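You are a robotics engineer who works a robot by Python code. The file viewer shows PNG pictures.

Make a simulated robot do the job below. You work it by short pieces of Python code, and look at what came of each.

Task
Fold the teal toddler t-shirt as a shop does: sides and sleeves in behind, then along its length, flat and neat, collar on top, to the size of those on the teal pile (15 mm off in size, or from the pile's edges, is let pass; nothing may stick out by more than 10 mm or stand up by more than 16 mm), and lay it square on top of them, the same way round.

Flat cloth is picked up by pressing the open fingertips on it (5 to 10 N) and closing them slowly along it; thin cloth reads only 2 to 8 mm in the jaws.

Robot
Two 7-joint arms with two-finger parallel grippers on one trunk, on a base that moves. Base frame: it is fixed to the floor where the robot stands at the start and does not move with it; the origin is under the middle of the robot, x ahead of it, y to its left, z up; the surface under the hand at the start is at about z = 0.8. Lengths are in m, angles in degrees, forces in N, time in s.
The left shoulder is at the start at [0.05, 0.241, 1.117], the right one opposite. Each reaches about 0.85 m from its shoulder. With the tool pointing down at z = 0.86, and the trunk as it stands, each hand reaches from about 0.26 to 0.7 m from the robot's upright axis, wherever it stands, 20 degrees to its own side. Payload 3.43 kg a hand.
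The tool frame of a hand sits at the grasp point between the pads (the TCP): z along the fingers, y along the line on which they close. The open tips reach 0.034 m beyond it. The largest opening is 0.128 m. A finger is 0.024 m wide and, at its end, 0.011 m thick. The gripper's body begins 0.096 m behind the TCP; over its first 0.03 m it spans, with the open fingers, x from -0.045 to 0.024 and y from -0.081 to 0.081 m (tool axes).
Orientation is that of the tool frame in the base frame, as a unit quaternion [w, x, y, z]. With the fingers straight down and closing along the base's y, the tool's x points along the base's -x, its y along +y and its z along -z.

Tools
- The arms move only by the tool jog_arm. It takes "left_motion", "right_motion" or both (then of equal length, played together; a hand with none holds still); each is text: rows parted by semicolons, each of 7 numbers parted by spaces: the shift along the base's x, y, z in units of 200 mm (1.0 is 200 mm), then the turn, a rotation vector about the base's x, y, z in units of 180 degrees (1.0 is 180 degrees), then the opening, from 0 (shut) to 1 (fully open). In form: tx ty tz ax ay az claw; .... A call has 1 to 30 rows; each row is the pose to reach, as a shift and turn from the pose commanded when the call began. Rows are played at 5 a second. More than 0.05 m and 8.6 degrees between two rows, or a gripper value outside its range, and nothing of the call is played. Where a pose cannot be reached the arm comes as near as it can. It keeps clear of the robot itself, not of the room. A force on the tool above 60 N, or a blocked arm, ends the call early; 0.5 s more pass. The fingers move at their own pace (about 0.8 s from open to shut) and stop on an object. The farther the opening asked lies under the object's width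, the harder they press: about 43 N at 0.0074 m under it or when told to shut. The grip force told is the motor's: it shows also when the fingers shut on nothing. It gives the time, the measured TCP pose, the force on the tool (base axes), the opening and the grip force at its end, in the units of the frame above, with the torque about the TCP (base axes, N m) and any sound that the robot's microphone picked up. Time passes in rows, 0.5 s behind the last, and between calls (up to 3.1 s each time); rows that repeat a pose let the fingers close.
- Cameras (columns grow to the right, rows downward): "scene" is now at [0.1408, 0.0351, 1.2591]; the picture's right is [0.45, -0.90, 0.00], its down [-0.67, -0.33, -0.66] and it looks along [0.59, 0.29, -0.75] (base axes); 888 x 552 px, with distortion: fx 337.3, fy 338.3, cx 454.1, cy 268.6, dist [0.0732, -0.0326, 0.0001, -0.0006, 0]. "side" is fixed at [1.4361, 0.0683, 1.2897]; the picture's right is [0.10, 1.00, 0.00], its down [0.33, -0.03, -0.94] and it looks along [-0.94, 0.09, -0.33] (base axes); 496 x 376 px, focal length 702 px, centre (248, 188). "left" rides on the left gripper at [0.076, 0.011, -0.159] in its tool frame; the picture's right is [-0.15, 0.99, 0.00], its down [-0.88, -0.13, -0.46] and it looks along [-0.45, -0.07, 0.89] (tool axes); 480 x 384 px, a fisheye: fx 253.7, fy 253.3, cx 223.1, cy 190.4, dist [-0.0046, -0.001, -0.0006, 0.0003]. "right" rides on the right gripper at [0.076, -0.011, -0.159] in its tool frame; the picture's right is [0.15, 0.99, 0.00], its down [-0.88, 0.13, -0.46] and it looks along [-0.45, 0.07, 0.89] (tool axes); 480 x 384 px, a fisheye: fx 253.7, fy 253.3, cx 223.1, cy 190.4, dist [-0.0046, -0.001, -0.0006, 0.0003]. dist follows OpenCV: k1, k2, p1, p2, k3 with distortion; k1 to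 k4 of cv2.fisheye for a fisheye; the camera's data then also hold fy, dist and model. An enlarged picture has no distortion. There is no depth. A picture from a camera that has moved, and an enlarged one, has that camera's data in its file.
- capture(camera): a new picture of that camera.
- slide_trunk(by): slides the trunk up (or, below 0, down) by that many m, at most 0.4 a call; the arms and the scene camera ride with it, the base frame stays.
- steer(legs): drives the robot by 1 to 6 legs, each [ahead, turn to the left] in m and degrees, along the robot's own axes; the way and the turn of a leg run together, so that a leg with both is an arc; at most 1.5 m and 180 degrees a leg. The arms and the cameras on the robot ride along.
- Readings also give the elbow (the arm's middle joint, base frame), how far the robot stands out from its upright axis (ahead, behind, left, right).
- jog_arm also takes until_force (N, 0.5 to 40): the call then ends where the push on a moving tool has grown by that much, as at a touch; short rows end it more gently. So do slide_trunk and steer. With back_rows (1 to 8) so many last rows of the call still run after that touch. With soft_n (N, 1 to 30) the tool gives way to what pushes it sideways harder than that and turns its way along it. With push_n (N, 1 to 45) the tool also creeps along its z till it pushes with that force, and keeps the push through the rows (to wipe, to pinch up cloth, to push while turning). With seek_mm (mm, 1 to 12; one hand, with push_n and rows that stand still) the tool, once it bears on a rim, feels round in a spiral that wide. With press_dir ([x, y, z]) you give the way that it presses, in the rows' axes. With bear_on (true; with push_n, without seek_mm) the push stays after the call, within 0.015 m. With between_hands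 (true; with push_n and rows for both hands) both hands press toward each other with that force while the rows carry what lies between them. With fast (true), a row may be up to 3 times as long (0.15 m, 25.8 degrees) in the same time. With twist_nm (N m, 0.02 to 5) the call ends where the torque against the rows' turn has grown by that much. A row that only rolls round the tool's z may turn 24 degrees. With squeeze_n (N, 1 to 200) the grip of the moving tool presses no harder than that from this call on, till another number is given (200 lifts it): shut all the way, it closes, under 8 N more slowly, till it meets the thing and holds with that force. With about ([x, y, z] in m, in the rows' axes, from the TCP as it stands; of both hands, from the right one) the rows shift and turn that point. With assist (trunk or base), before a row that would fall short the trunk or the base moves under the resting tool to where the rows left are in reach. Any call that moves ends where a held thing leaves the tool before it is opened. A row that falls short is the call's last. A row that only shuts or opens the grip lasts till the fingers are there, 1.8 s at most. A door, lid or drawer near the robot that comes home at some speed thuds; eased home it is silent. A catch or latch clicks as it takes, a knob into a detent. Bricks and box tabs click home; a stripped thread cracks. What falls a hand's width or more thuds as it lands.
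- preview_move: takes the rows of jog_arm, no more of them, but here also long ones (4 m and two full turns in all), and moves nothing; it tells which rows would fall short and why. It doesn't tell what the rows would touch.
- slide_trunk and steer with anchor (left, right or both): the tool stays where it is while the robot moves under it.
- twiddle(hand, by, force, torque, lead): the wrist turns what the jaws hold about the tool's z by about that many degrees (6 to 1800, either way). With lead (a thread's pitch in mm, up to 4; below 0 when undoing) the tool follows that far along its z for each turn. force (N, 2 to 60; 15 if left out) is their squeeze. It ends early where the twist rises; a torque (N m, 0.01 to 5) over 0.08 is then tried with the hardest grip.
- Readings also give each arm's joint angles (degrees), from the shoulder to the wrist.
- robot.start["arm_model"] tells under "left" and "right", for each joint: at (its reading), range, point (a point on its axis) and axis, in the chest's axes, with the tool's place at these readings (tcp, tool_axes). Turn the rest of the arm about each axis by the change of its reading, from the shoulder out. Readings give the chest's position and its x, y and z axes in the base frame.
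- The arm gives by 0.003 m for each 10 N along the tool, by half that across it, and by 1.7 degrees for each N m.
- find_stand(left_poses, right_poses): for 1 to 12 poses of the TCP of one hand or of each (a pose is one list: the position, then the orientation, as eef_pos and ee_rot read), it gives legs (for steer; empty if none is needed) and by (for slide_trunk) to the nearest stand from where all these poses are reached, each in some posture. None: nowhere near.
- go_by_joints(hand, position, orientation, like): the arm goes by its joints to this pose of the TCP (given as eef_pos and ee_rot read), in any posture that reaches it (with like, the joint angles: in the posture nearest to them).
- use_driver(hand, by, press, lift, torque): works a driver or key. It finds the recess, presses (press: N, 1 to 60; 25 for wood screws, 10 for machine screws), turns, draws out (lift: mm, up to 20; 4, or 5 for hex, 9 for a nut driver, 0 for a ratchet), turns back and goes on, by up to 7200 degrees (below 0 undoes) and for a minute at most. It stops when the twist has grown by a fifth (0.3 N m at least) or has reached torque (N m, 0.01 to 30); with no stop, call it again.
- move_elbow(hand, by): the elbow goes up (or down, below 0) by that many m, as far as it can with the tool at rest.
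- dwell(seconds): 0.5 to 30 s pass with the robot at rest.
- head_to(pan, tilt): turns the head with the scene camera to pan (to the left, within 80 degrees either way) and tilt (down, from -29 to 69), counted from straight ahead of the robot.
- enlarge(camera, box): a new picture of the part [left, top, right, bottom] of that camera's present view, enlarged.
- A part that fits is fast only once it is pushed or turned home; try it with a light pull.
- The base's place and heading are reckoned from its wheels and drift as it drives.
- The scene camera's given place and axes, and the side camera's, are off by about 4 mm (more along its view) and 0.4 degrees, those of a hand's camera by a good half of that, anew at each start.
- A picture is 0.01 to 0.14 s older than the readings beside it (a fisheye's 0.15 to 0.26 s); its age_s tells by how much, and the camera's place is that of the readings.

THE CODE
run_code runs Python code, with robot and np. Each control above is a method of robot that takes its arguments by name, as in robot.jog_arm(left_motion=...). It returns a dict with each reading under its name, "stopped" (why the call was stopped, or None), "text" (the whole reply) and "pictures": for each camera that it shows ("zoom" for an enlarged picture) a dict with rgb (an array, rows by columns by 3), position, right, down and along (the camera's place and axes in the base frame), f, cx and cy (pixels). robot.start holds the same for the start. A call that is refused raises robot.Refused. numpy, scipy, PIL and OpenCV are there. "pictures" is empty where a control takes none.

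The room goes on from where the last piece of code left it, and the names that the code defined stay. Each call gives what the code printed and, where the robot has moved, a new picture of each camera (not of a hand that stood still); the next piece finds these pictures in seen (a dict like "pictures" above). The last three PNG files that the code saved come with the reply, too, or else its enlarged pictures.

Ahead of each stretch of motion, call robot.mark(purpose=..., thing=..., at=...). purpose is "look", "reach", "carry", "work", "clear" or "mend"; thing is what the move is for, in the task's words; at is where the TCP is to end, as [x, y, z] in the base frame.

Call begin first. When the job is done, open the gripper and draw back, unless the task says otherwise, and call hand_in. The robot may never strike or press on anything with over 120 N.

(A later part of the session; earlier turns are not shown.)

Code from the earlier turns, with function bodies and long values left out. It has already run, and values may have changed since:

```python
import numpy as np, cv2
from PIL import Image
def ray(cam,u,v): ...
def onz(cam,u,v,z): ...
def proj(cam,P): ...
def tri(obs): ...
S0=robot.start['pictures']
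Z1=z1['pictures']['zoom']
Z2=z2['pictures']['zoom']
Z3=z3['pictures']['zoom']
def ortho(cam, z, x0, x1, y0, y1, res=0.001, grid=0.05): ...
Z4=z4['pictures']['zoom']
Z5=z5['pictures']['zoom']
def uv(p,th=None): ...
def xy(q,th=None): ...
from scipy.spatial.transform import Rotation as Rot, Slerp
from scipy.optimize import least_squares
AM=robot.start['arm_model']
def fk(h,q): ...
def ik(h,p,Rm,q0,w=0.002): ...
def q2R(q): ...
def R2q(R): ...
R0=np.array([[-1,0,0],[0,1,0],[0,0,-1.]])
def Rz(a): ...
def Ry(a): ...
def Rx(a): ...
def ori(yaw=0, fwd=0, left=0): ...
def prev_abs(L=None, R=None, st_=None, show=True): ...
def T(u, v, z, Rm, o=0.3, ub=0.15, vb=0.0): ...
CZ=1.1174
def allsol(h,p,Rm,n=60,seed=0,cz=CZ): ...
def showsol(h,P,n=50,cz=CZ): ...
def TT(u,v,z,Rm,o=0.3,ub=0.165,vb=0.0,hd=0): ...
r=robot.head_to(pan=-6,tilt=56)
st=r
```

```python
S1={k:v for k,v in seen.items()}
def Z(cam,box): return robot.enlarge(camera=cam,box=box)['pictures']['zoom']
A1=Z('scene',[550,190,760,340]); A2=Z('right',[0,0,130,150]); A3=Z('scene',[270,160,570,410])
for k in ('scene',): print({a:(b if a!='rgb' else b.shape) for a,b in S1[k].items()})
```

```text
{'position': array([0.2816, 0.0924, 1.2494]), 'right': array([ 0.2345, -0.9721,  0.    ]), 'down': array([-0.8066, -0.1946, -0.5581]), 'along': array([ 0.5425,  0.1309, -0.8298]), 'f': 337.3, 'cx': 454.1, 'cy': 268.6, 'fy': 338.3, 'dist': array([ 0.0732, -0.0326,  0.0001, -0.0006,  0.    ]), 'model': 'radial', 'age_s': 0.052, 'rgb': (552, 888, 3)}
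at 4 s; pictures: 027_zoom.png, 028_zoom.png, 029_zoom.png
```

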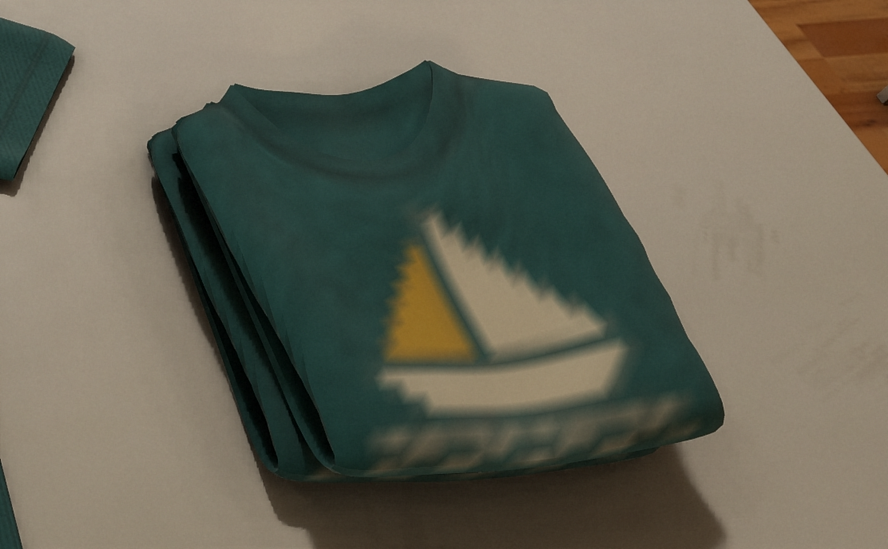

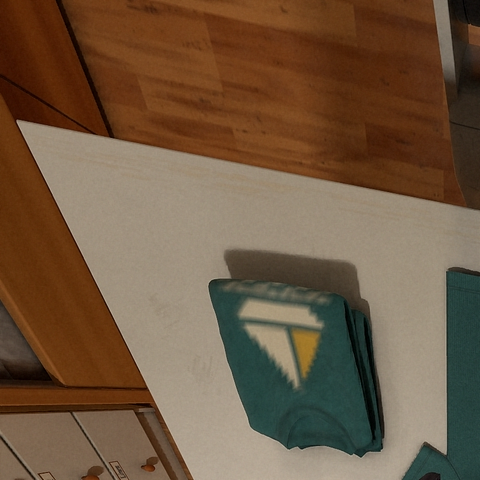

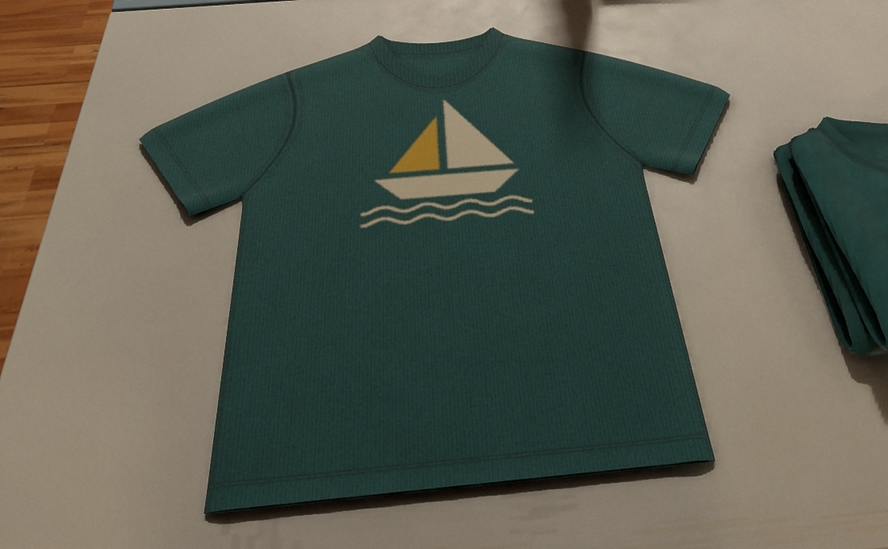

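```python
A4=Z('right',[10,5,110,140]); A5=Z('right',[180,95,300,230]); A6=Z('left',[0,60,130,230])
```

```text
at 4 s; pictures: 030_zoom.png, 031_zoom.png, 032_zoom.png
```

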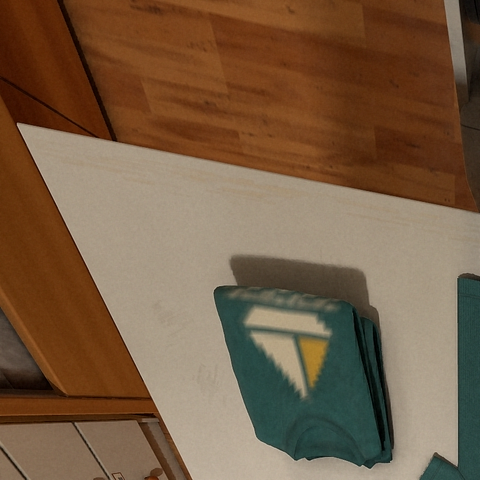

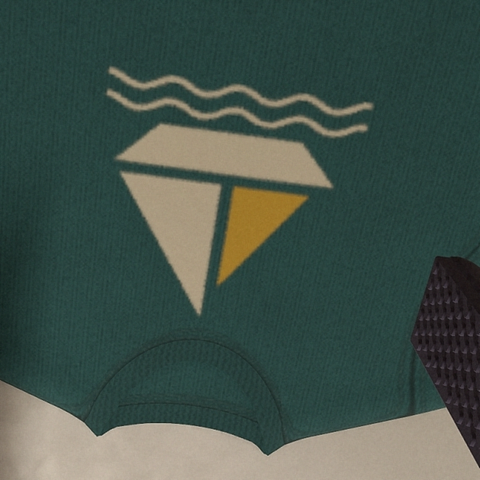

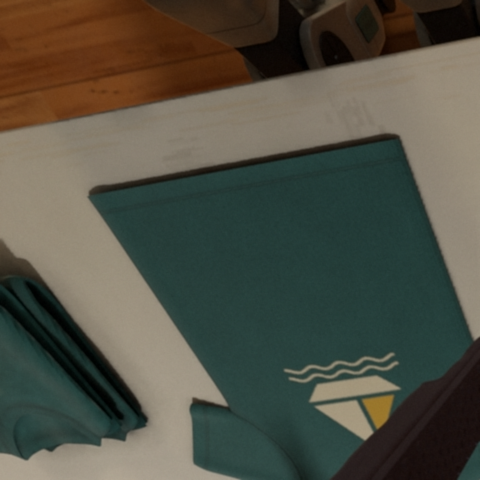

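```python
def o(c,key,ses,u,v,s=1.0): return (c,key,ses,u,v,s)
sc0=lambda c,u,v:o(c,'scene',0,u,v); sc1=lambda c,u,v:o(c,'scene',1,u,v)
sd=lambda c,u,v:o(c,'side',0,u,v)
l0=lambda c,u,v:o(c,'left',0,u,v); l1=lambda c,u,v:o(c,'left',1,u,v)
r0=lambda c,u,v:o(c,'right',0,u,v); r1=lambda c,u,v:o(c,'right',1,u,v)
OB=dict(
hemL=[sc0(Z1,149,437),sc1(A3,205,514),sd(Z4,246,187),l0(S0['left'],176,100),r0(S0['right'],398,87),l1(A6,399,139),r1(S1['right'],346,23)],
hemR=[sc0(Z1,652,490),sc1(A3,714,461),sd(Z4,17,234),l0(S0['left'],69,174),r0(S0['right'],244,104),l1(A6,89,196),r1(A4,458,278)],
mast=[sc0(Z1,441,135),sc1(A3,444,99),r1(A5,199,317)],
hullL=[sc0(Z1,359,193),sc1(A3,374,181),r1(A5,334,188),l1(A6,402,389),sd(Z4,191,313)],
hullR=[sc0(Z1,503,205),sc1(A3,519,169),r1(A5,114,159),l1(A6,308,403)],
colL=[sc0(Z1,387,73),sc1(A3,378,36),r1(A5,269,455)],
colR=[sc0(Z1,502,82),sc1(A3,493,28),r1(A5,97,436)],
cuffRlo=[sc0(Z1,681,237),sc1(A3,694,175),l1(A6,192,403),r1(A4,436,456),sd(Z4,51,336)],
cuffLhi=[sc0(Z1,149,127),sc1(A3,139,141),sd(Z4,477,277),l0(S0['left'],286,205),l1(S1['left'],178,209)],
nearL=[sc0(S0['scene'],263,341),sc1(S1['scene'],173,463),sd(Z4,318,155),l0(S0['left'],233,32),r0(S0['right'],444,59),l1(S1['left'],172,26),r1(S1['right'],412,25)],
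pcolL=[sc0(Z2,279,91),sd(Z3,311,329),r0(Z5,334,419),sc1(A1,235,84),r1(A4,370,469),l1(A6,99,446)],
pcolR=[sc0(Z2,456,96),sc1(A1,428,61),r1(A4,296,461),l1(A6,25,459)],
pshR=[sc0(Z2,556,130),sc1(A1,546,91),r1(A4,258,438)],
pfoldR=[sc0(Z2,674,400),sc1(A1,723,420),r1(A4,215,289)],
pfoldL=[sc0(Z2,308,366),sd(Z3,262,92),r0(Z5,289,127),sc1(A1,333,465),r1(A4,351,304)],
pyelL=[sc0(Z2,367,298),sd(Z3,208,137),r0(Z5,250,210),sc1(A1,386,361),r1(A4,328,341)],
pyelR=[sc0(Z2,453,312),sd(Z3,117,170),r0(Z5,183,219),sc1(A1,477,358),r1(A4,299,337)],
pshL=[sc0(Z2,222,114),sc1(A1,176,124),r1(A4,382,455)],
pshL2=[sc0(Z2,200,130),sc1(A1,149,141),r1(A4,392,459)],
pfoldL2=[sc0(Z2,260,375),sc1(A1,275,470),r1(A4,372,320),r0(Z5,320,128)],
)
keys=['scene','left','right','side']; names=list(OB)
def corr(c,x,od=None):
    Rm=np.stack([c['right'],c['down'],c['along']],1); p=np.array(c['position'])+Rm@x[:3]
    Rm=Rm@Rot.from_rotvec(x[3:6]).as_matrix()
    if od is not None:
        Rr=Rz(np.degrees(od[2])); c0=np.array([0.145,0.052,0]); p=Rr@(p-c0)+c0+[od[0],od[1],0]; Rm=Rr@Rm
    d=dict(c); d.update(position=p,right=Rm[:,0],down=Rm[:,1],along=Rm[:,2]); return d
P0=np.array([tri([(t[0],t[3],t[4]) for t in OB[n]])[0] for n in names])
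def resid(x):
    C={k:x[6*i:6*i+6] for i,k in enumerate(keys)}; od=x[24:27]; P=x[27:].reshape(-1,3); r=[]
    for n,p in zip(names,P):
        for c,k,ses,u,v,s in OB[n]:
            cc=corr(c,C[k],od if ses==0 and k!='x' else None) if False else corr(c,C[k],od if ses==0 else None)
            sg=max(1.0,c['f']/450.)*(2 if n[0]=='p' and 'col' not in n else 1)
            r+=list((proj(cc,p)[0]-[u,v])/sg)
    for k in keys:
        m=0.6 if k in('left','right') else 1
        r+=list(C[k][:3]/(np.array([.003,.003,.005])*m))+list(C[k][3:]/np.radians(0.3*m))
    r+=list(od/np.array([.005,.005,np.radians(.5)]))
    return np.array(r)
s=least_squares(resid,np.r_[np.zeros(27),P0.ravel()],loss='soft_l1')
x=s.x; CAL={k:x[6*i:6*i+6] for i,k in enumerate(keys)}
for k in keys: print(k,CAL[k][:3]*1000,np.degrees(CAL[k][3:]))
print('odo',x[24:26]*1000,np.degrees(x[26]),'rms',np.sqrt(np.mean(s.fun**2)))
PT={n:p for n,p in zip(names,x[27:].reshape(-1,3))}
for n in names: print(n,uv(PT[n]))
OD0=x[24:27].copy()
```

```text
scene [-1.5481 -0.8572 -2.7251] [-0.0372 -0.3568 -0.3914]
left [0.3283 0.9274 1.415 ] [ 0.0263  0.2569 -0.03  ]
right [ 1.7274 -0.769  -0.4832] [ 0.0328 -0.0251  0.4548]
side [-0.7562 -0.2422 -0.7818] [-0.1183 -0.0277  0.0258]
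odo [0.313  1.0008] -0.04691727530296208 rms 3.2825153964890665
hemL [0.4228 0.1636 0.8031]
hemR [ 0.4248 -0.1361  0.8029]
mast [0.7404 0.0117 0.803 ]
hullL [0.6605 0.0683 0.8019]
hullR [ 0.6602 -0.0426  0.8042]
colL [0.8256 0.0667 0.8007]
colR [ 0.8264 -0.0358  0.8002]
cuffRlo [ 0.6406 -0.1726  0.8048]
cuffLhi [0.7169 0.2528 0.805 ]
nearL [0.3649 0.3069 0.8011]
pcolL [ 0.6665 -0.276   0.8309]
pcolR [ 0.6689 -0.3672  0.8339]
pshR [ 0.6419 -0.4071  0.8386]
pfoldR [ 0.4805 -0.4049  0.8304]
pfoldL [ 0.4743 -0.2488  0.836 ]
pyelL [ 0.5137 -0.2817  0.8393]
pyelR [ 0.5143 -0.321   0.8334]
pshL [ 0.6447 -0.2423  0.8297]
pshL2 [ 0.654  -0.2392  0.8083]
pfoldL2 [ 0.4828 -0.2371  0.8168]
at 4 s; pictures: none, as the robot has not moved
```

```python
def report(x):
    C={k:x[6*i:6*i+6] for i,k in enumerate(keys)}; od=x[24:27]; P=x[27:].reshape(-1,3); bad=[]
    for n,p in zip(names,P):
        out=[]
        for j,(c,k,ses,u,v,s_) in enumerate(OB[n]):
            cc=corr(c,C[k],od if ses==0 else None); e=(proj(cc,p)[0]-[u,v]); mm=np.linalg.norm(e)/c['f']*np.linalg.norm(p-cc['position'])*1000
            out.append('%s%d:%.1f'%(k[:2],ses,mm))
            if mm>5: bad.append((n,j))
        print(n,out)
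    return bad
bad=report(x); print(bad)
```

```text
hemL ['sc0:0.5', 'sc1:0.2', 'si0:3.4', 'le0:1.4', 'ri0:1.0', 'le1:0.9', 'ri1:3.0']
hemR ['sc0:1.0', 'sc1:0.6', 'si0:1.6', 'le0:4.4', 'ri0:2.6', 'le1:0.8', 'ri1:0.4']
mast ['sc0:0.4', 'sc1:0.5', 'ri1:0.1']
hullL ['sc0:0.9', 'sc1:0.7', 'ri1:0.2', 'le1:0.4', 'si0:100.6']
hullR ['sc0:0.5', 'sc1:0.8', 'ri1:0.2', 'le1:0.7']
colL ['sc0:0.6', 'sc1:0.7', 'ri1:0.3']
colR ['sc0:0.3', 'sc1:0.9', 'ri1:0.3']
cuffRlo ['sc0:0.7', 'sc1:1.2', 'le1:0.7', 'ri1:2.1', 'si0:1.3']
cuffLhi ['sc0:0.6', 'sc1:0.7', 'si0:5.0', 'le0:3.2', 'le1:3.4']
nearL ['sc0:1.6', 'sc1:1.0', 'si0:1.0', 'le0:2.9', 'ri0:1.4', 'le1:2.7', 'ri1:0.9']
pcolL ['sc0:1.2', 'si0:1.4', 'ri0:0.6', 'sc1:0.9', 'ri1:18.8', 'le1:1.5']
pcolR ['sc0:0.3', 'sc1:0.3', 'ri1:0.9', 'le1:0.4']
pshR ['sc0:0.7', 'sc1:1.1', 'ri1:1.0']
pfoldR ['sc0:0.5', 'sc1:0.3', 'ri1:0.5']
pfoldL ['sc0:1.3', 'si0:1.5', 'ri0:0.5', 'sc1:1.2', 'ri1:2.3']
pyelL ['sc0:1.1', 'si0:1.2', 'ri0:0.1', 'sc1:0.6', 'ri1:0.8']
pyelR ['sc0:1.2', 'si0:1.7', 'ri0:0.4', 'sc1:0.7', 'ri1:1.2']
pshL ['sc0:1.0', 'sc1:1.3', 'ri1:0.9']
pshL2 ['sc0:0.7', 'sc1:0.8', 'ri1:0.6']
pfoldL2 ['sc0:2.1', 'sc1:1.1', 'ri1:2.5', 'ri0:1.5']
[('hullL', 4), ('cuffLhi', 2), ('pcolL', 4)]
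at 4 s; pictures: none, as the robot has not moved
```

```python
del OB['hullL'][4]; del OB['pcolL'][4]
s=least_squares(resid,x,loss='soft_l1'); x=s.x; CAL={k:x[6*i:6*i+6] for i,k in enumerate(keys)}
for k in keys: print(k,CAL[k][:3]*1000,np.degrees(CAL[k][3:]))
PT={n:p for n,p in zip(names,x[27:].reshape(-1,3))}; print(np.sqrt(np.mean(s.fun**2)))
TH=np.radians(19.9)
for n in names: print(n,uv(PT[n]))
def C(c,k): return corr(c,CAL[k])
def top(cam,z,u0,u1,v0,v1,res=0.0005,grid=0.02,marks=(),gain=1.3):
    us=np.arange(u1,u0,-res); vs=np.arange(v1,v0,-res)
    U,V=np.meshgrid(us,vs,indexing='ij'); c,s=np.cos(TH),np.sin(TH)
    P=np.stack([(c*U-s*V).ravel(),(s*U+c*V).ravel(),np.full(U.size,z)],1)
    q=proj(cam,P).astype(np.float32)
    im=cv2.remap(cam['rgb'],q[:,0].reshape(U.shape),q[:,1].reshape(U.shape),cv2.INTER_CUBIC)
    im=np.clip(255*(im/255.)**0.8*gain*0.85,0,255).astype(np.uint8)
    if grid:
        ov=im.copy()
        for u in np.arange(np.ceil(u0/grid)*grid,u1,grid):
            y=int(round((u1-u)/res)); cv2.line(ov,(0,y),(im.shape[1],y),(255,255,0),1); cv2.putText(im,'%d'%round(u*1000),(0,y-2),0,0.4,(255,0,0),1); cv2.putText(ov,'%d'%round(u*1000),(0,y-2),0,0.4,(255,0,0),1)
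        for v in np.arange(np.ceil(v0/grid)*grid,v1,grid):
            xx=int(round((v1-v)/res)); cv2.line(ov,(xx,0),(xx,im.shape[0]),(255,255,0),1)
            for I in(im,ov): cv2.putText(I,'%d'%round(v*1000),(xx+1,11),0,0.35,(255,0,0),1)
        im=cv2.addWeighted(im,0.8,ov,0.2,0)
    for m in marks: cv2.circle(im,(int(round((v1-m[1])/res)),int(round((u1-m[0])/res))),3,(255,0,255),-1)
    return im
def save(im,n): Image.fromarray(im).save(n+'.png')
save(np.hstack([top(C(A1,'scene'),0.834,0.44,0.70,-0.44,-0.20),top(C(A4,'right'),0.834,0.44,0.70,-0.44,-0.20)]),'pile')
save(top(C(A3,'scene'),0.803,0.39,0.85,-0.25,0.28,res=0.0006),'shirt')
```

```text
scene [-1.2322 -0.7514 -2.7005] [ 0.0195 -0.4075 -0.4196]
left [0.3908 1.1075 1.1105] [-0.0068  0.2792 -0.0279]
right [ 2.0068 -0.2931 -0.2751] [ 0.027  -0.0106  0.3892]
side [-1.0452  0.3008  0.5237] [-0.1372 -0.0195  0.0803]
0.5124962302578018
hemL [0.424  0.1614 0.8029]
hemR [ 0.4245 -0.1384  0.8029]
mast [0.7408 0.0082 0.8034]
hullL [0.6609 0.0653 0.8031]
hullR [ 0.6603 -0.0458  0.8045]
colL [0.8258 0.0627 0.8016]
colR [ 0.8263 -0.0397  0.8008]
cuffRlo [ 0.6402 -0.1761  0.8048]
cuffLhi [0.719  0.2495 0.8048]
nearL [0.3666 0.3051 0.8008]
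pcolL [ 0.6652 -0.2797  0.8312]
pcolR [ 0.6675 -0.3705  0.8342]
pshR [ 0.641  -0.4109  0.8381]
pfoldR [ 0.4792 -0.4078  0.8299]
pfoldL [ 0.4737 -0.2514  0.8357]
pyelL [ 0.513  -0.2845  0.839 ]
pyelR [ 0.5134 -0.3239  0.8331]
pshL [ 0.6444 -0.2458  0.8294]
pshL2 [ 0.6536 -0.2426  0.808 ]
pfoldL2 [ 0.4823 -0.2398  0.8164]
at 4 s; pictures: pile.png, shirt.png
```

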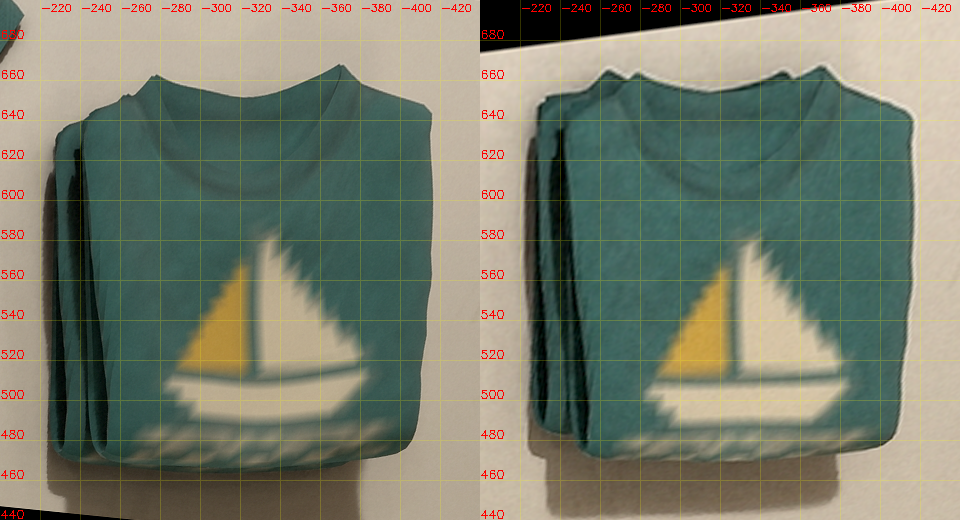

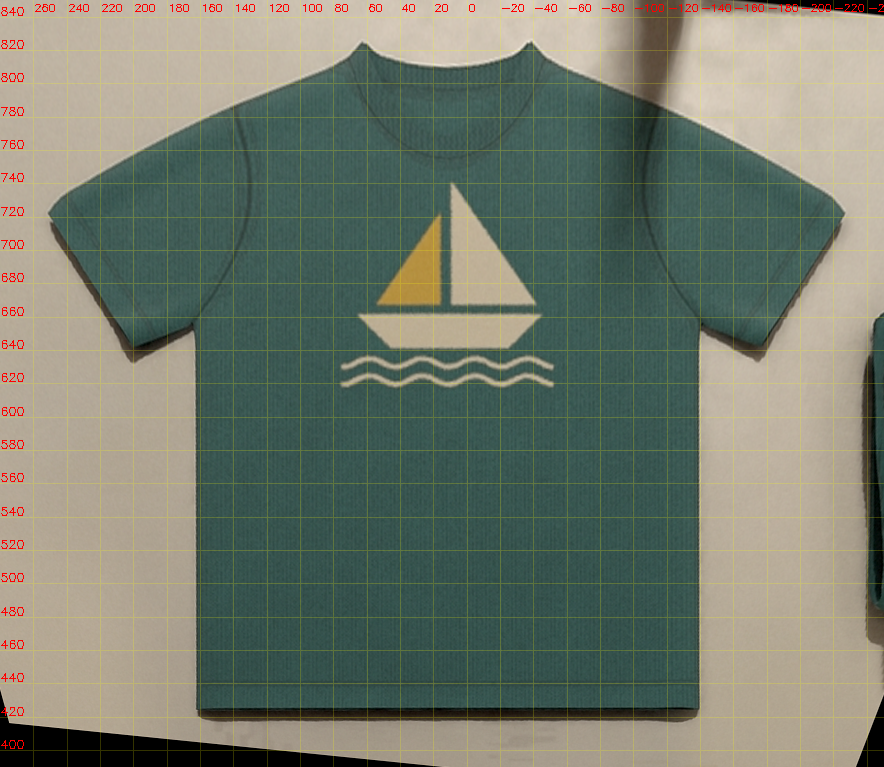

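```python
THd=np.degrees(TH); RT=Rz(THd); ZT=0.8005
def cur(h,s=None):
    s=s or st; R=RT.T@q2R(s[h+'_ee_rot']); p=RT.T@np.array(s[h+'_eef_pos'])
    return p+0.034*R[:,2],R,s[h+'_opening']
def tcp(tip,R): return RT@(np.array(tip,float)-0.034*R[:,2])
def rows(h,W,s=None):
    # W: list of (tip in table frame, R table frame, opening in m)
    s=s or st; p0=np.array(s[h+'_eef_pos']); Rr=q2R(s[h+'_ee_rot'])
    return '; '.join(' '.join('%.5f'%x for x in np.r_[(tcp(p,R)-p0)/0.2,Rot.from_matrix(RT@R@Rr.T).as_rotvec()/np.pi,np.clip(o/0.128,0,1)]) for p,R,o in W)
from scipy.interpolate import PchipInterpolator
def path(keys_,n,ease=True,times=None):
    # smooth path through key poses (first = present), n rows
    P=np.array([k[0] for k in keys_],float); Rs=Rot.from_matrix([k[1] for k in keys_]); O=np.array([k[2] for k in keys_])
    if times is None:
        d=np.linalg.norm(np.diff(P,axis=0),axis=1); a=np.array([(Rs[i+1]*Rs[i].inv()).magnitude() for i in range(len(P)-1)])
        t=np.r_[0,np.cumsum(np.maximum(np.maximum(d,a*0.33),1e-3))]
    else: t=np.array(times,float)
    t=t/t[-1]; x=np.arange(1,n+1)/n
    if ease: x=x-0.55*np.sin(2*np.pi*x)/(2*np.pi)
    x=np.clip(x,0,1)
    pp=PchipInterpolator(t,P)(x); rr=Slerp(t,Rs)(x).as_matrix(); oo=np.interp(x,t,O)
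    return [(pp[i],rr[i],oo[i]) for i in range(n)]
def brief(r):
    print('t',r['time'],'stopped:',r['stopped'])
    for h in('left','right'):
        if h+'_eef_pos' in r:
            p,R,o=cur(h,r); print(' ',h,'tip',p,'z',np.round(R[:,2],2),'open %.4f'%o,'grip',r[h+'_grasp_force'],'F',np.round(RT.T@np.array(r[h+'_contact_force']),1),np.round(r[h+'_joint angles']).astype(int))
    for l in r['text'].split('\n'):
        k=l.split(':')[0]
        if not(k.startswith('left_') or k.startswith('right_') or k in('time','trunk travel left (down, up)','stands out','chest axes','head pan, tilt')): print('  ',l)
def jog(L=None,R=None,preview=False,**kw):
    global st
    a={}
    if L is not None: a['left_motion']=rows('left',L)
    if R is not None: a['right_motion']=rows('right',R)
    if preview:
        r=robot.preview_move(**a); print('preview:',r['text']); return r
    r=robot.jog_arm(**a,**kw); st=r; brief(r); return r
def mark(p,tip,R=R0,thing='teal toddler t-shirt'): robot.mark(purpose=p,thing=thing,at=[round(float(v),4) for v in tcp(tip,R)])
tipL=[0.440,0.150,0.90]; RL=ori(-90)
mark('reach',[0.438,0.145,0.805],RL)
r=robot.go_by_joints(hand='left',position=list(tcp(tipL,RL)),orientation=R2q(RT@RL),like=[104,42,-96,138,98,-85,6]); st=r; brief(r)
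W=[(0.438,0.80,0,0),(0.45,1.0,0,12),(0.44,1.21,0,28),(0.40,1.21,0,28),(0.6,1.03,0,15),(0.80,0.81,8,0)]
jog([([u,0.145,z],ori(-90,f,-s),0.03) for u,z,f,s in W],[([u,-0.122,z],ori(-90,f,s),0.03) for u,z,f,s in W],preview=True)
```

```text
t 8.4 stopped: None
  left tip [0.4404 0.1499 0.9003] z [ 0. -0. -1.] open 0.1281 grip 0.0 F [ 0.2 -0.4  0.1] [104  47 -91 138 103 -89   2]
  right tip [ 0.6267 -0.0217  1.0208] z [ 0. -0. -1.] open 0.1281 grip 0.1 F [ 0.7  0.6 -0.3] [ 114   11  -93   75  -67   98 -115]
   robot x, y, heading: [0.1454, 0.0526, 19.8]
   chest position: [0.1459, 0.0521, 1.1172]
preview: every row is in reach
at 8 s; pictures: scene, left, side
```

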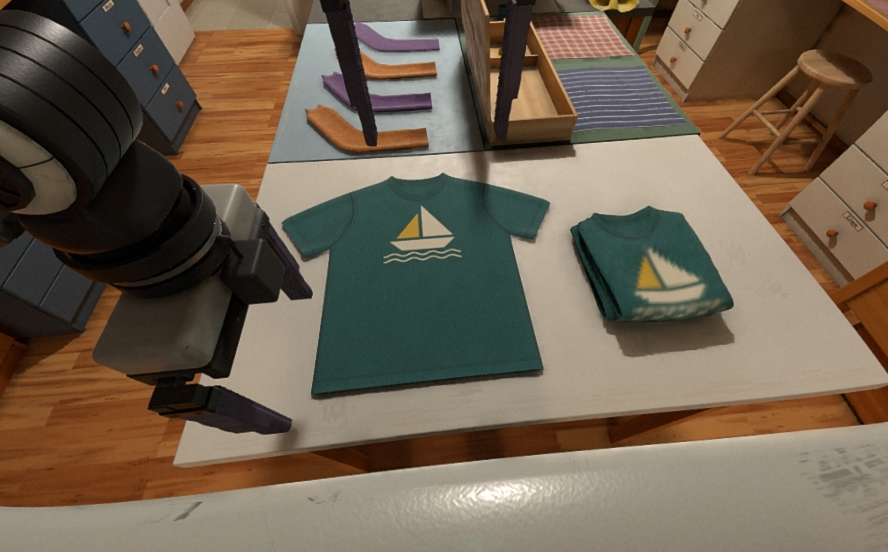

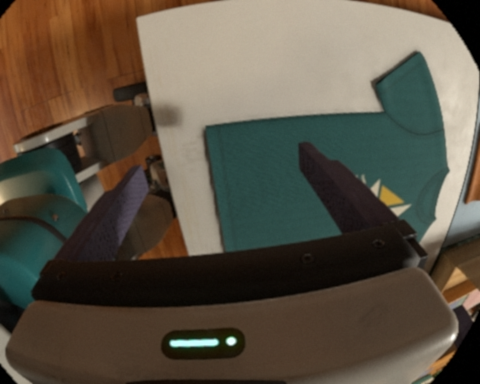

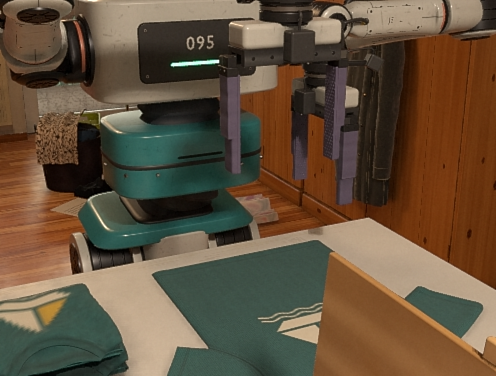

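```python
print(uv(onz(C(seen['left'],'left'),206.5,127,0.803)))
mark('reach',[0.438,0.145,0.812],RL)
n=15
L=path([cur('left'),([0.438,0.145,0.812],RL,0.039)],n)
Rr=path([cur('right'),([0.46,-0.115,0.89],ori(-78),0.05),([0.438,-0.122,0.812],RL,0.039)],n)
r=jog(L,Rr)
```

```text
[0.4249 0.1638 0.803 ]
Traceback (most recent call last):
  File "code16", line 7, in <module>
    r=jog(L,Rr)
  File "code15", line 39, in jog
    r=robot.jog_arm(**a,**kw); st=r; brief(r); return r
Refused: row 7 steps farther than a row can; nothing moved
at 8 s; pictures: scene, side
```

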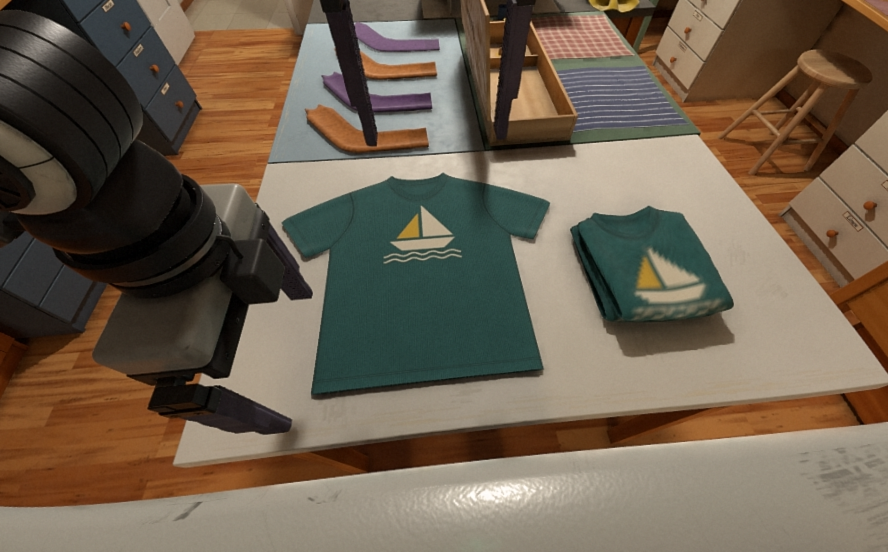

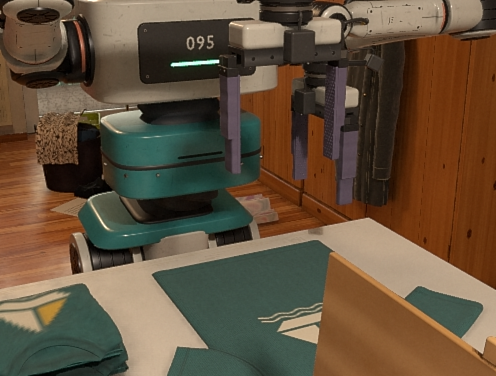

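```python
def okrows(h,W,dm=0.047,am=8.2):
    c=cur(h); W=[c]+list(W)
    for a,b in zip(W[:-1],W[1:]):
        if np.linalg.norm(tcp(a[0],a[1])-tcp(b[0],b[1]))>dm or np.degrees(Rot.from_matrix(b[1]@a[1].T).magnitude())>am: return False
    return True
def move(KL=None,KR=None,n=4,dm=0.047,tL=None,tR=None,ease=True,**kw):
    while True:
        L=path([cur('left')]+KL,n,ease,tL) if KL else None; Rr=path([cur('right')]+KR,n,ease,tR) if KR else None
        if (L is None or okrows('left',L,dm)) and (Rr is None or okrows('right',Rr,dm)): break
        n+=1
        if n>30: raise ValueError('too long')
    print('rows',n); return jog(L,Rr,**kw)
r=move([([0.438,0.146,0.812],RL,0.039)],[([0.46,-0.115,0.89],ori(-75),0.05),([0.438,-0.122,0.812],RL,0.039)])
```

```text
rows 17
t 12.5 stopped: None
  left tip [0.4382 0.1456 0.8112] z [-0.01 -0.   -1.  ] open 0.0381 grip 0.0 F [ 0.1  0.7 -0.6] [  93   45 -102  138   84  -82    4]
  right tip [ 0.4375 -0.1216  0.8116] z [ 0.  0. -1.] open 0.0381 grip 0.1 F [0.8 0.5 0.5] [ 111   32 -119  136  -90   66    9]
   left joints allow a turn about the tool's z of: [170.0, -170.0]
   right joints allow a turn about the tool's z of: [160.0, -180.0]
   robot x, y, heading: [0.1454, 0.0526, 19.8]
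   chest position: [0.146, 0.0523, 1.1178]
at 13 s; pictures: scene, right, left, side
```

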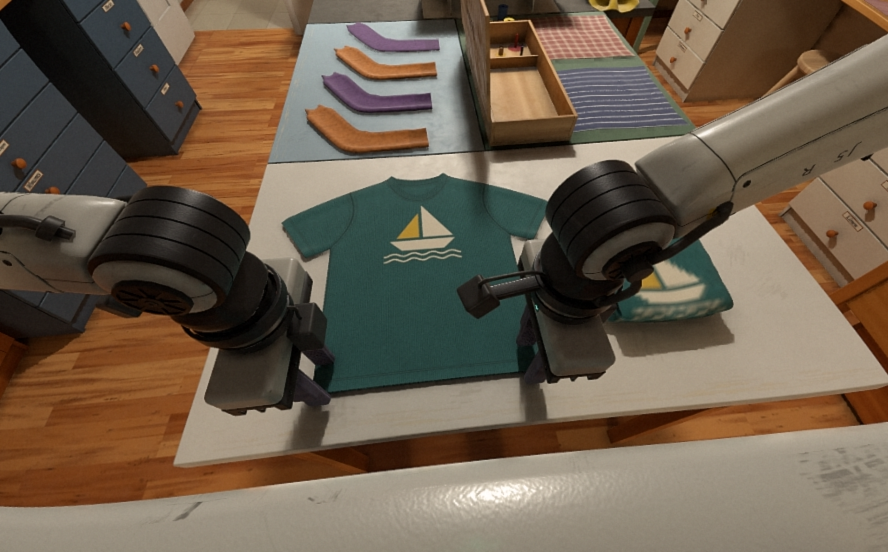

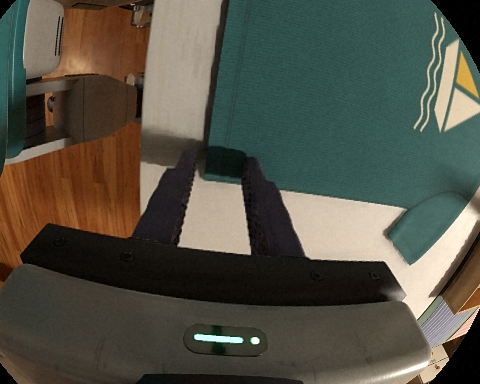

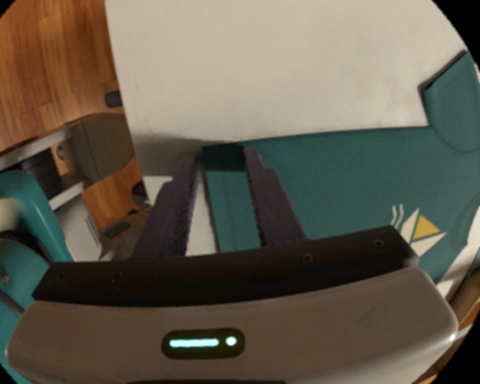

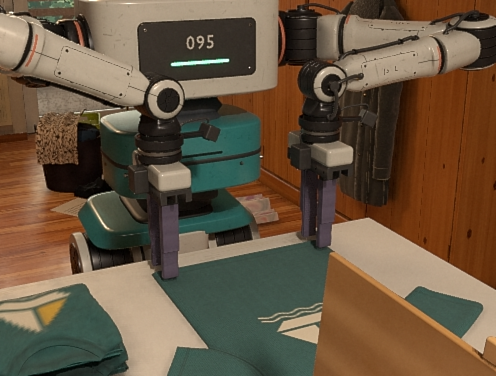

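```python
def hz(box=(160,110,300,220)):
    a=Z('left',list(box)); b=Z('right',list(box)); return a,b
a,b=hz()
def drawtips(c,k,h,z=None):
    im=c['rgb'].copy(); cc=C(c,k); p,R,o=cur(h)
    for s_ in(-1,1):
        q=np.array([p+R[:,0]*x_+R[:,1]*s_*(o/2+y_) for x_,y_ in[(-.012,0),(.012,0),(.012,.011),(-.012,.011)]])
        if z is not None: q[:,2]=z
        cv2.polylines(im,[np.round(proj(cc,q@RT.T)).astype(np.int32)],True,(255,255,0),1)
    return im
save(np.hstack([drawtips(a,'left','left'),drawtips(b,'right','right')]),'h')
save(np.hstack([drawtips(a,'left','left',0.803),drawtips(b,'right','right',0.803)]),'h2')
```

```text
at 13 s; pictures: h.png, h2.png
```

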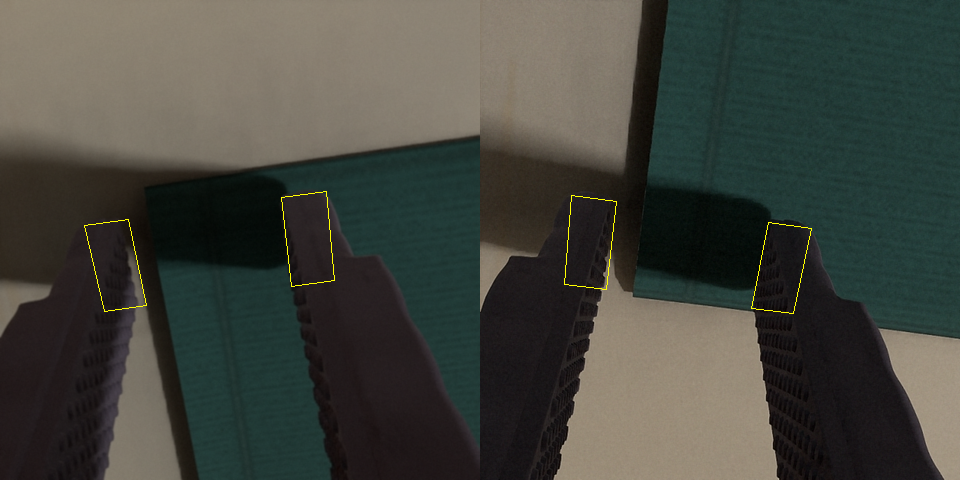

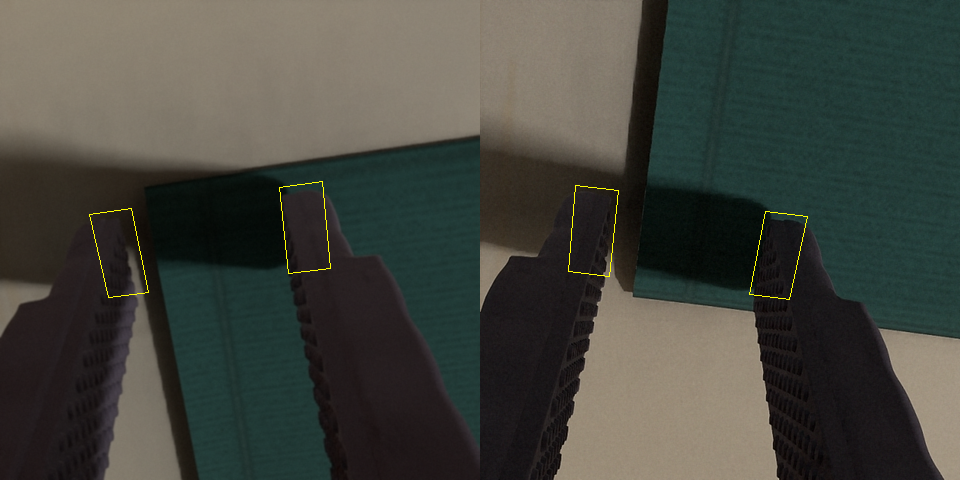

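```python
def pinch(hs,op,shift=None,push=7,dz=-0.005,wait=5,**kw):
    W={}
    for h in hs:
        p,R,o=cur(h); p=p+[0,0,dz]; o0=op[h] if isinstance(op,dict) else op
        seq=list(np.linspace(o0,0.013,max(2,int(round((o0-0.013)/0.005))+1)))[1:]+[0,0] if not isinstance(op,dict) else list(np.linspace(o0,0.013,7))[1:]+[0,0]
        sh=np.zeros(3) if shift is None else np.array(shift[h],float)
        W[h]=[(p,R,o0)]*wait+[(p+sh*min(1,(o0-x_)/(o0-0.006)),R,x_) for x_ in seq]
    return jog(W.get('left'),W.get('right'),push_n=push,**kw)
mark('reach',[0.438,0.146,0.802],RL)
r=pinch(['left','right'],0.039)
a,b=hz(); save(np.hstack([a['rgb'],b['rgb']]),'h')
e=Z('side',[130,200,350,300]); save(e['rgb'],'s')
```

```text
t 22.0 stopped: None
  left tip [0.4386 0.1458 0.8022] z [-0. -0. -1.] open 0.0039 grip 43.2 F [0.3 1.1 5.3] [  91   45 -103  138   82  -81    4]
  right tip [ 0.4385 -0.1212  0.8022] z [ 0.  0. -1.] open 0.0042 grip 13.8 F [-0.  -1.6  9.9] [ 109   32 -120  136  -92   65    9]
   left joints allow a turn about the tool's z of: [170.0, -170.0]
   right joints allow a turn about the tool's z of: [160.0, -180.0]
   robot x, y, heading: [0.1454, 0.0526, 19.8]
   chest position: [0.1454, 0.052, 1.1179]
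at 22 s; pictures: scene, right, left, side, h.png, s.png
```

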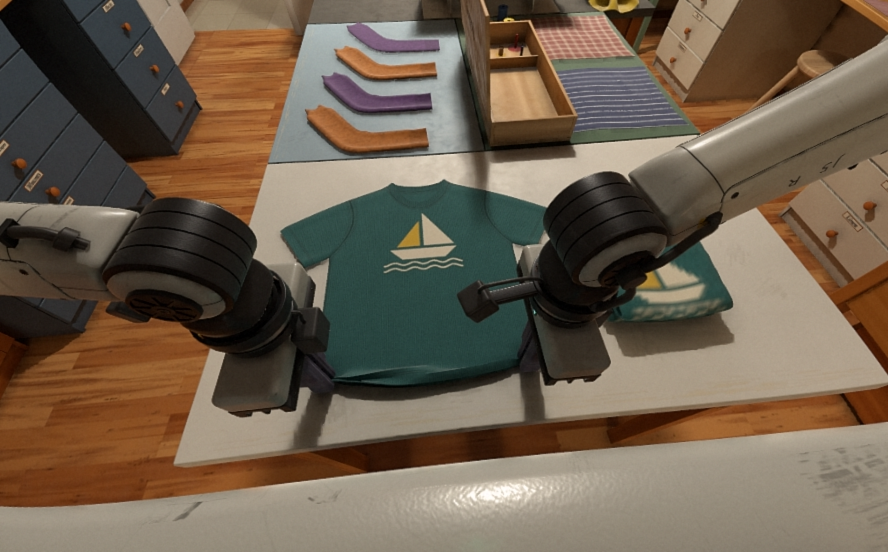

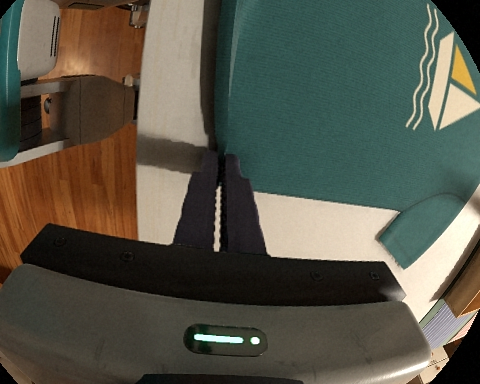

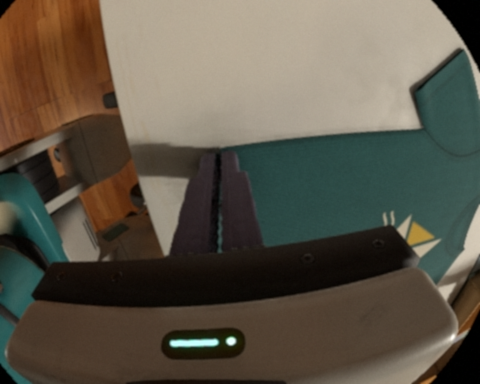

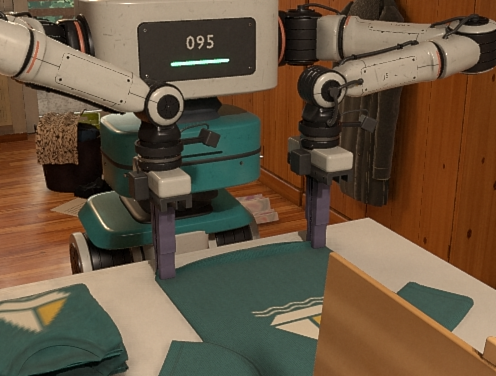

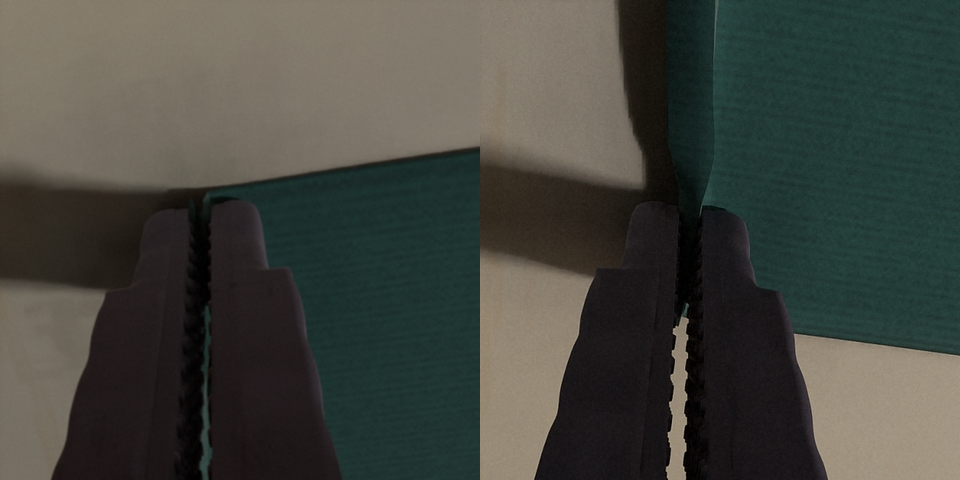

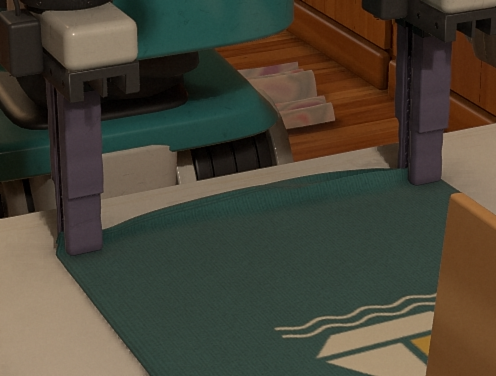

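```python
mark('work',[0.42,0.149,1.195],ori(-90,0,-25))
KL=[([0.445,0.146,0.95],ori(-90,0,-6),0),([0.44,0.148,1.10],ori(-90,0,-18),0),([0.42,0.149,1.195],ori(-90,0,-25),0)]
KR=[([0.445,-0.120,0.95],ori(-90,0,6),0),([0.44,-0.117,1.10],ori(-90,0,18),0),([0.42,-0.115,1.195],ori(-90,0,25),0)]
def held(h):
    p,R,o=cur(h); return p,R,0.0
def moveh(KL=None,KR=None,n=4,dm=0.047,hold=('left','right'),times=None,ease=True,tail=0,**kw):
    c=lambda h:(held(h) if h in hold else cur(h))
    while True:
        L=path([c('left')]+KL,n,ease,times) if KL else None; Rr=path([c('right')]+KR,n,ease,times) if KR else None
        if (L is None or okrows('left',L,dm)) and (Rr is None or okrows('right',Rr,dm)): break
        n+=1
        if n>30: raise ValueError('too long')
    if tail:
        L=L and L+[L[-1]]*tail; Rr=Rr and Rr+[Rr[-1]]*tail
    print('rows',n); return jog(L,Rr,**kw)
r=moveh(KL,KR,n=20)
```

```text
rows 20
t 26.4 stopped: None
  left tip [0.4191 0.1497 1.1916] z [-0.   -0.42 -0.91] open 0.0039 grip 42.7 F [ 0.3 -0.7 -2.1] [ 126   54  -64  110  143 -104   -9]
  right tip [ 0.4189 -0.1158  1.1929] z [-0.01  0.42 -0.91] open 0.0042 grip 13.1 F [ 0.1  0.3 -0.1] [141  51 -84 109 -32  94 -15]
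   left joints allow a turn about the tool's z of: [170.0, -200.0]
   right joints allow a turn about the tool's z of: [200.0, -180.0]
   robot x, y, heading: [0.1454, 0.0526, 19.8]
   chest position: [0.1461, 0.0521, 1.1178]
at 27 s; pictures: scene, right, left, side
```

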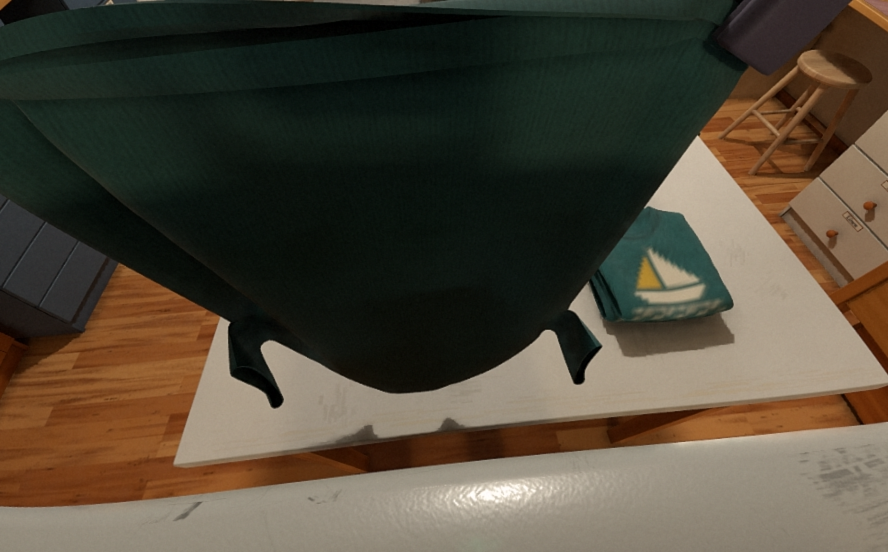

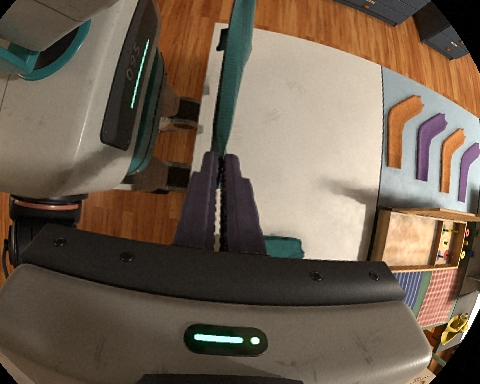

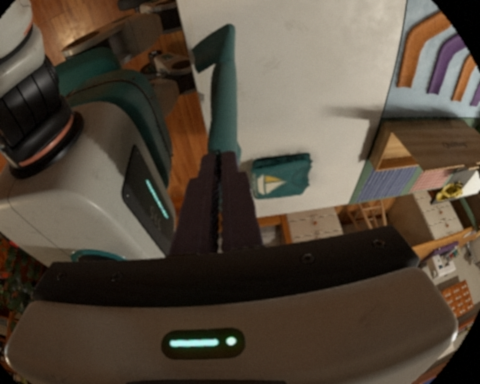

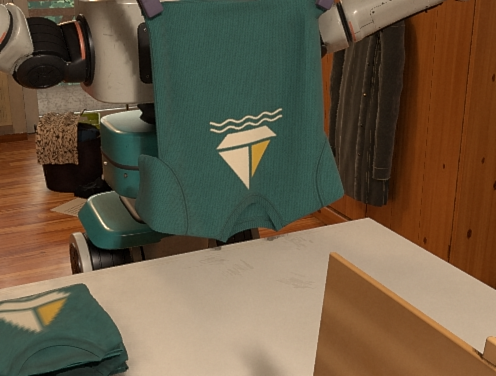

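```python
brief(st)
e=Z('side',[120,110,370,270]); save(e['rgb'],'s')
f=robot.capture(camera='left')['pictures']['left']
g=Z('left',[160,0,280,120]); save(g['rgb'],'l')
cs=C(seen['side'],'side')
for n,(u,v) in dict(colR=(223,242),colL=(276,231)).items():
    o_,d_=ray(cs,u,v); o_=RT.T@o_; d_=RT.T@d_
    for U in (0.41,0.43): print(n,o_+d_*(U-o_[0])/d_[0])
```

```text
t 26.4 stopped: None
  left tip [0.4191 0.1497 1.1916] z [-0.   -0.42 -0.91] open 0.0039 grip 42.7 F [ 0.3 -0.7 -2.1] [ 126   54  -64  110  143 -104   -9]
  right tip [ 0.4189 -0.1158  1.1929] z [-0.01  0.42 -0.91] open 0.0042 grip 13.1 F [ 0.1  0.3 -0.1] [141  51 -84 109 -32  94 -15]
   left joints allow a turn about the tool's z of: [170.0, -200.0]
   right joints allow a turn about the tool's z of: [200.0, -180.0]
   robot x, y, heading: [0.1454, 0.0526, 19.8]
   chest position: [0.1461, 0.0521, 1.1178]
colR [ 0.41   -0.0125  0.8284]
colR [ 0.43   -0.0211  0.838 ]
colL [0.41   0.0846 0.83  ]
colL [0.43   0.074  0.8396]
at 28 s; pictures: s.png, l.png
```

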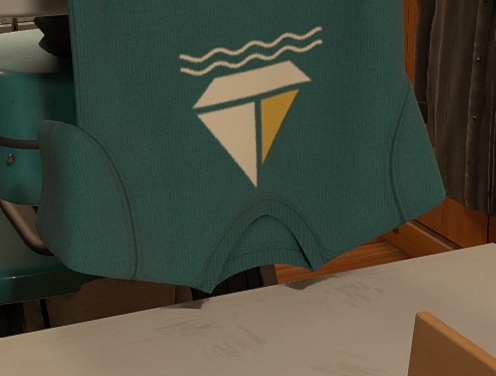

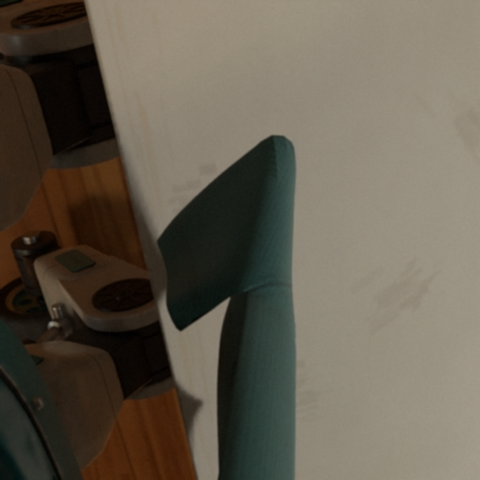

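```python
W=[(0.425,1.155,23,0),(0.455,1.125,21,0),(0.60,1.015,13,2),(0.73,0.885,4,6),(0.787,0.810,0,8)]
KL=[([u,0.151,z],ori(-90,f,-s),0) for u,z,s,f in W]
KR=[([u,-0.116,z],ori(-90,f,s),0) for u,z,s,f in W]
mark('work',[0.787,0.151,0.81],ori(-90,8))
r=moveh(KL,KR,n=26)
```

```text
rows 26
t 33.3 stopped: None
  left tip [0.7873 0.1505 0.811 ] z [ 0.14 -0.01 -0.99] open 0.0039 grip 42.7 F [-0.5  0.6 -0.6] [ 89  20 -96  59  88 -77 -50]
  right tip [ 0.7868 -0.1155  0.8098] z [ 0.15 -0.   -0.99] open 0.0042 grip 12.3 F [-1.3 -2.9  1. ] [  96   11 -113   55  -78   70  -49]
   left joints allow a turn about the tool's z of: [120.0, -220.0]
   right joints allow a turn about the tool's z of: [230.0, -120.0]
   robot x, y, heading: [0.1454, 0.0526, 19.8]
   chest position: [0.1458, 0.0522, 1.1165]
at 33 s; pictures: scene, right, left, side
```

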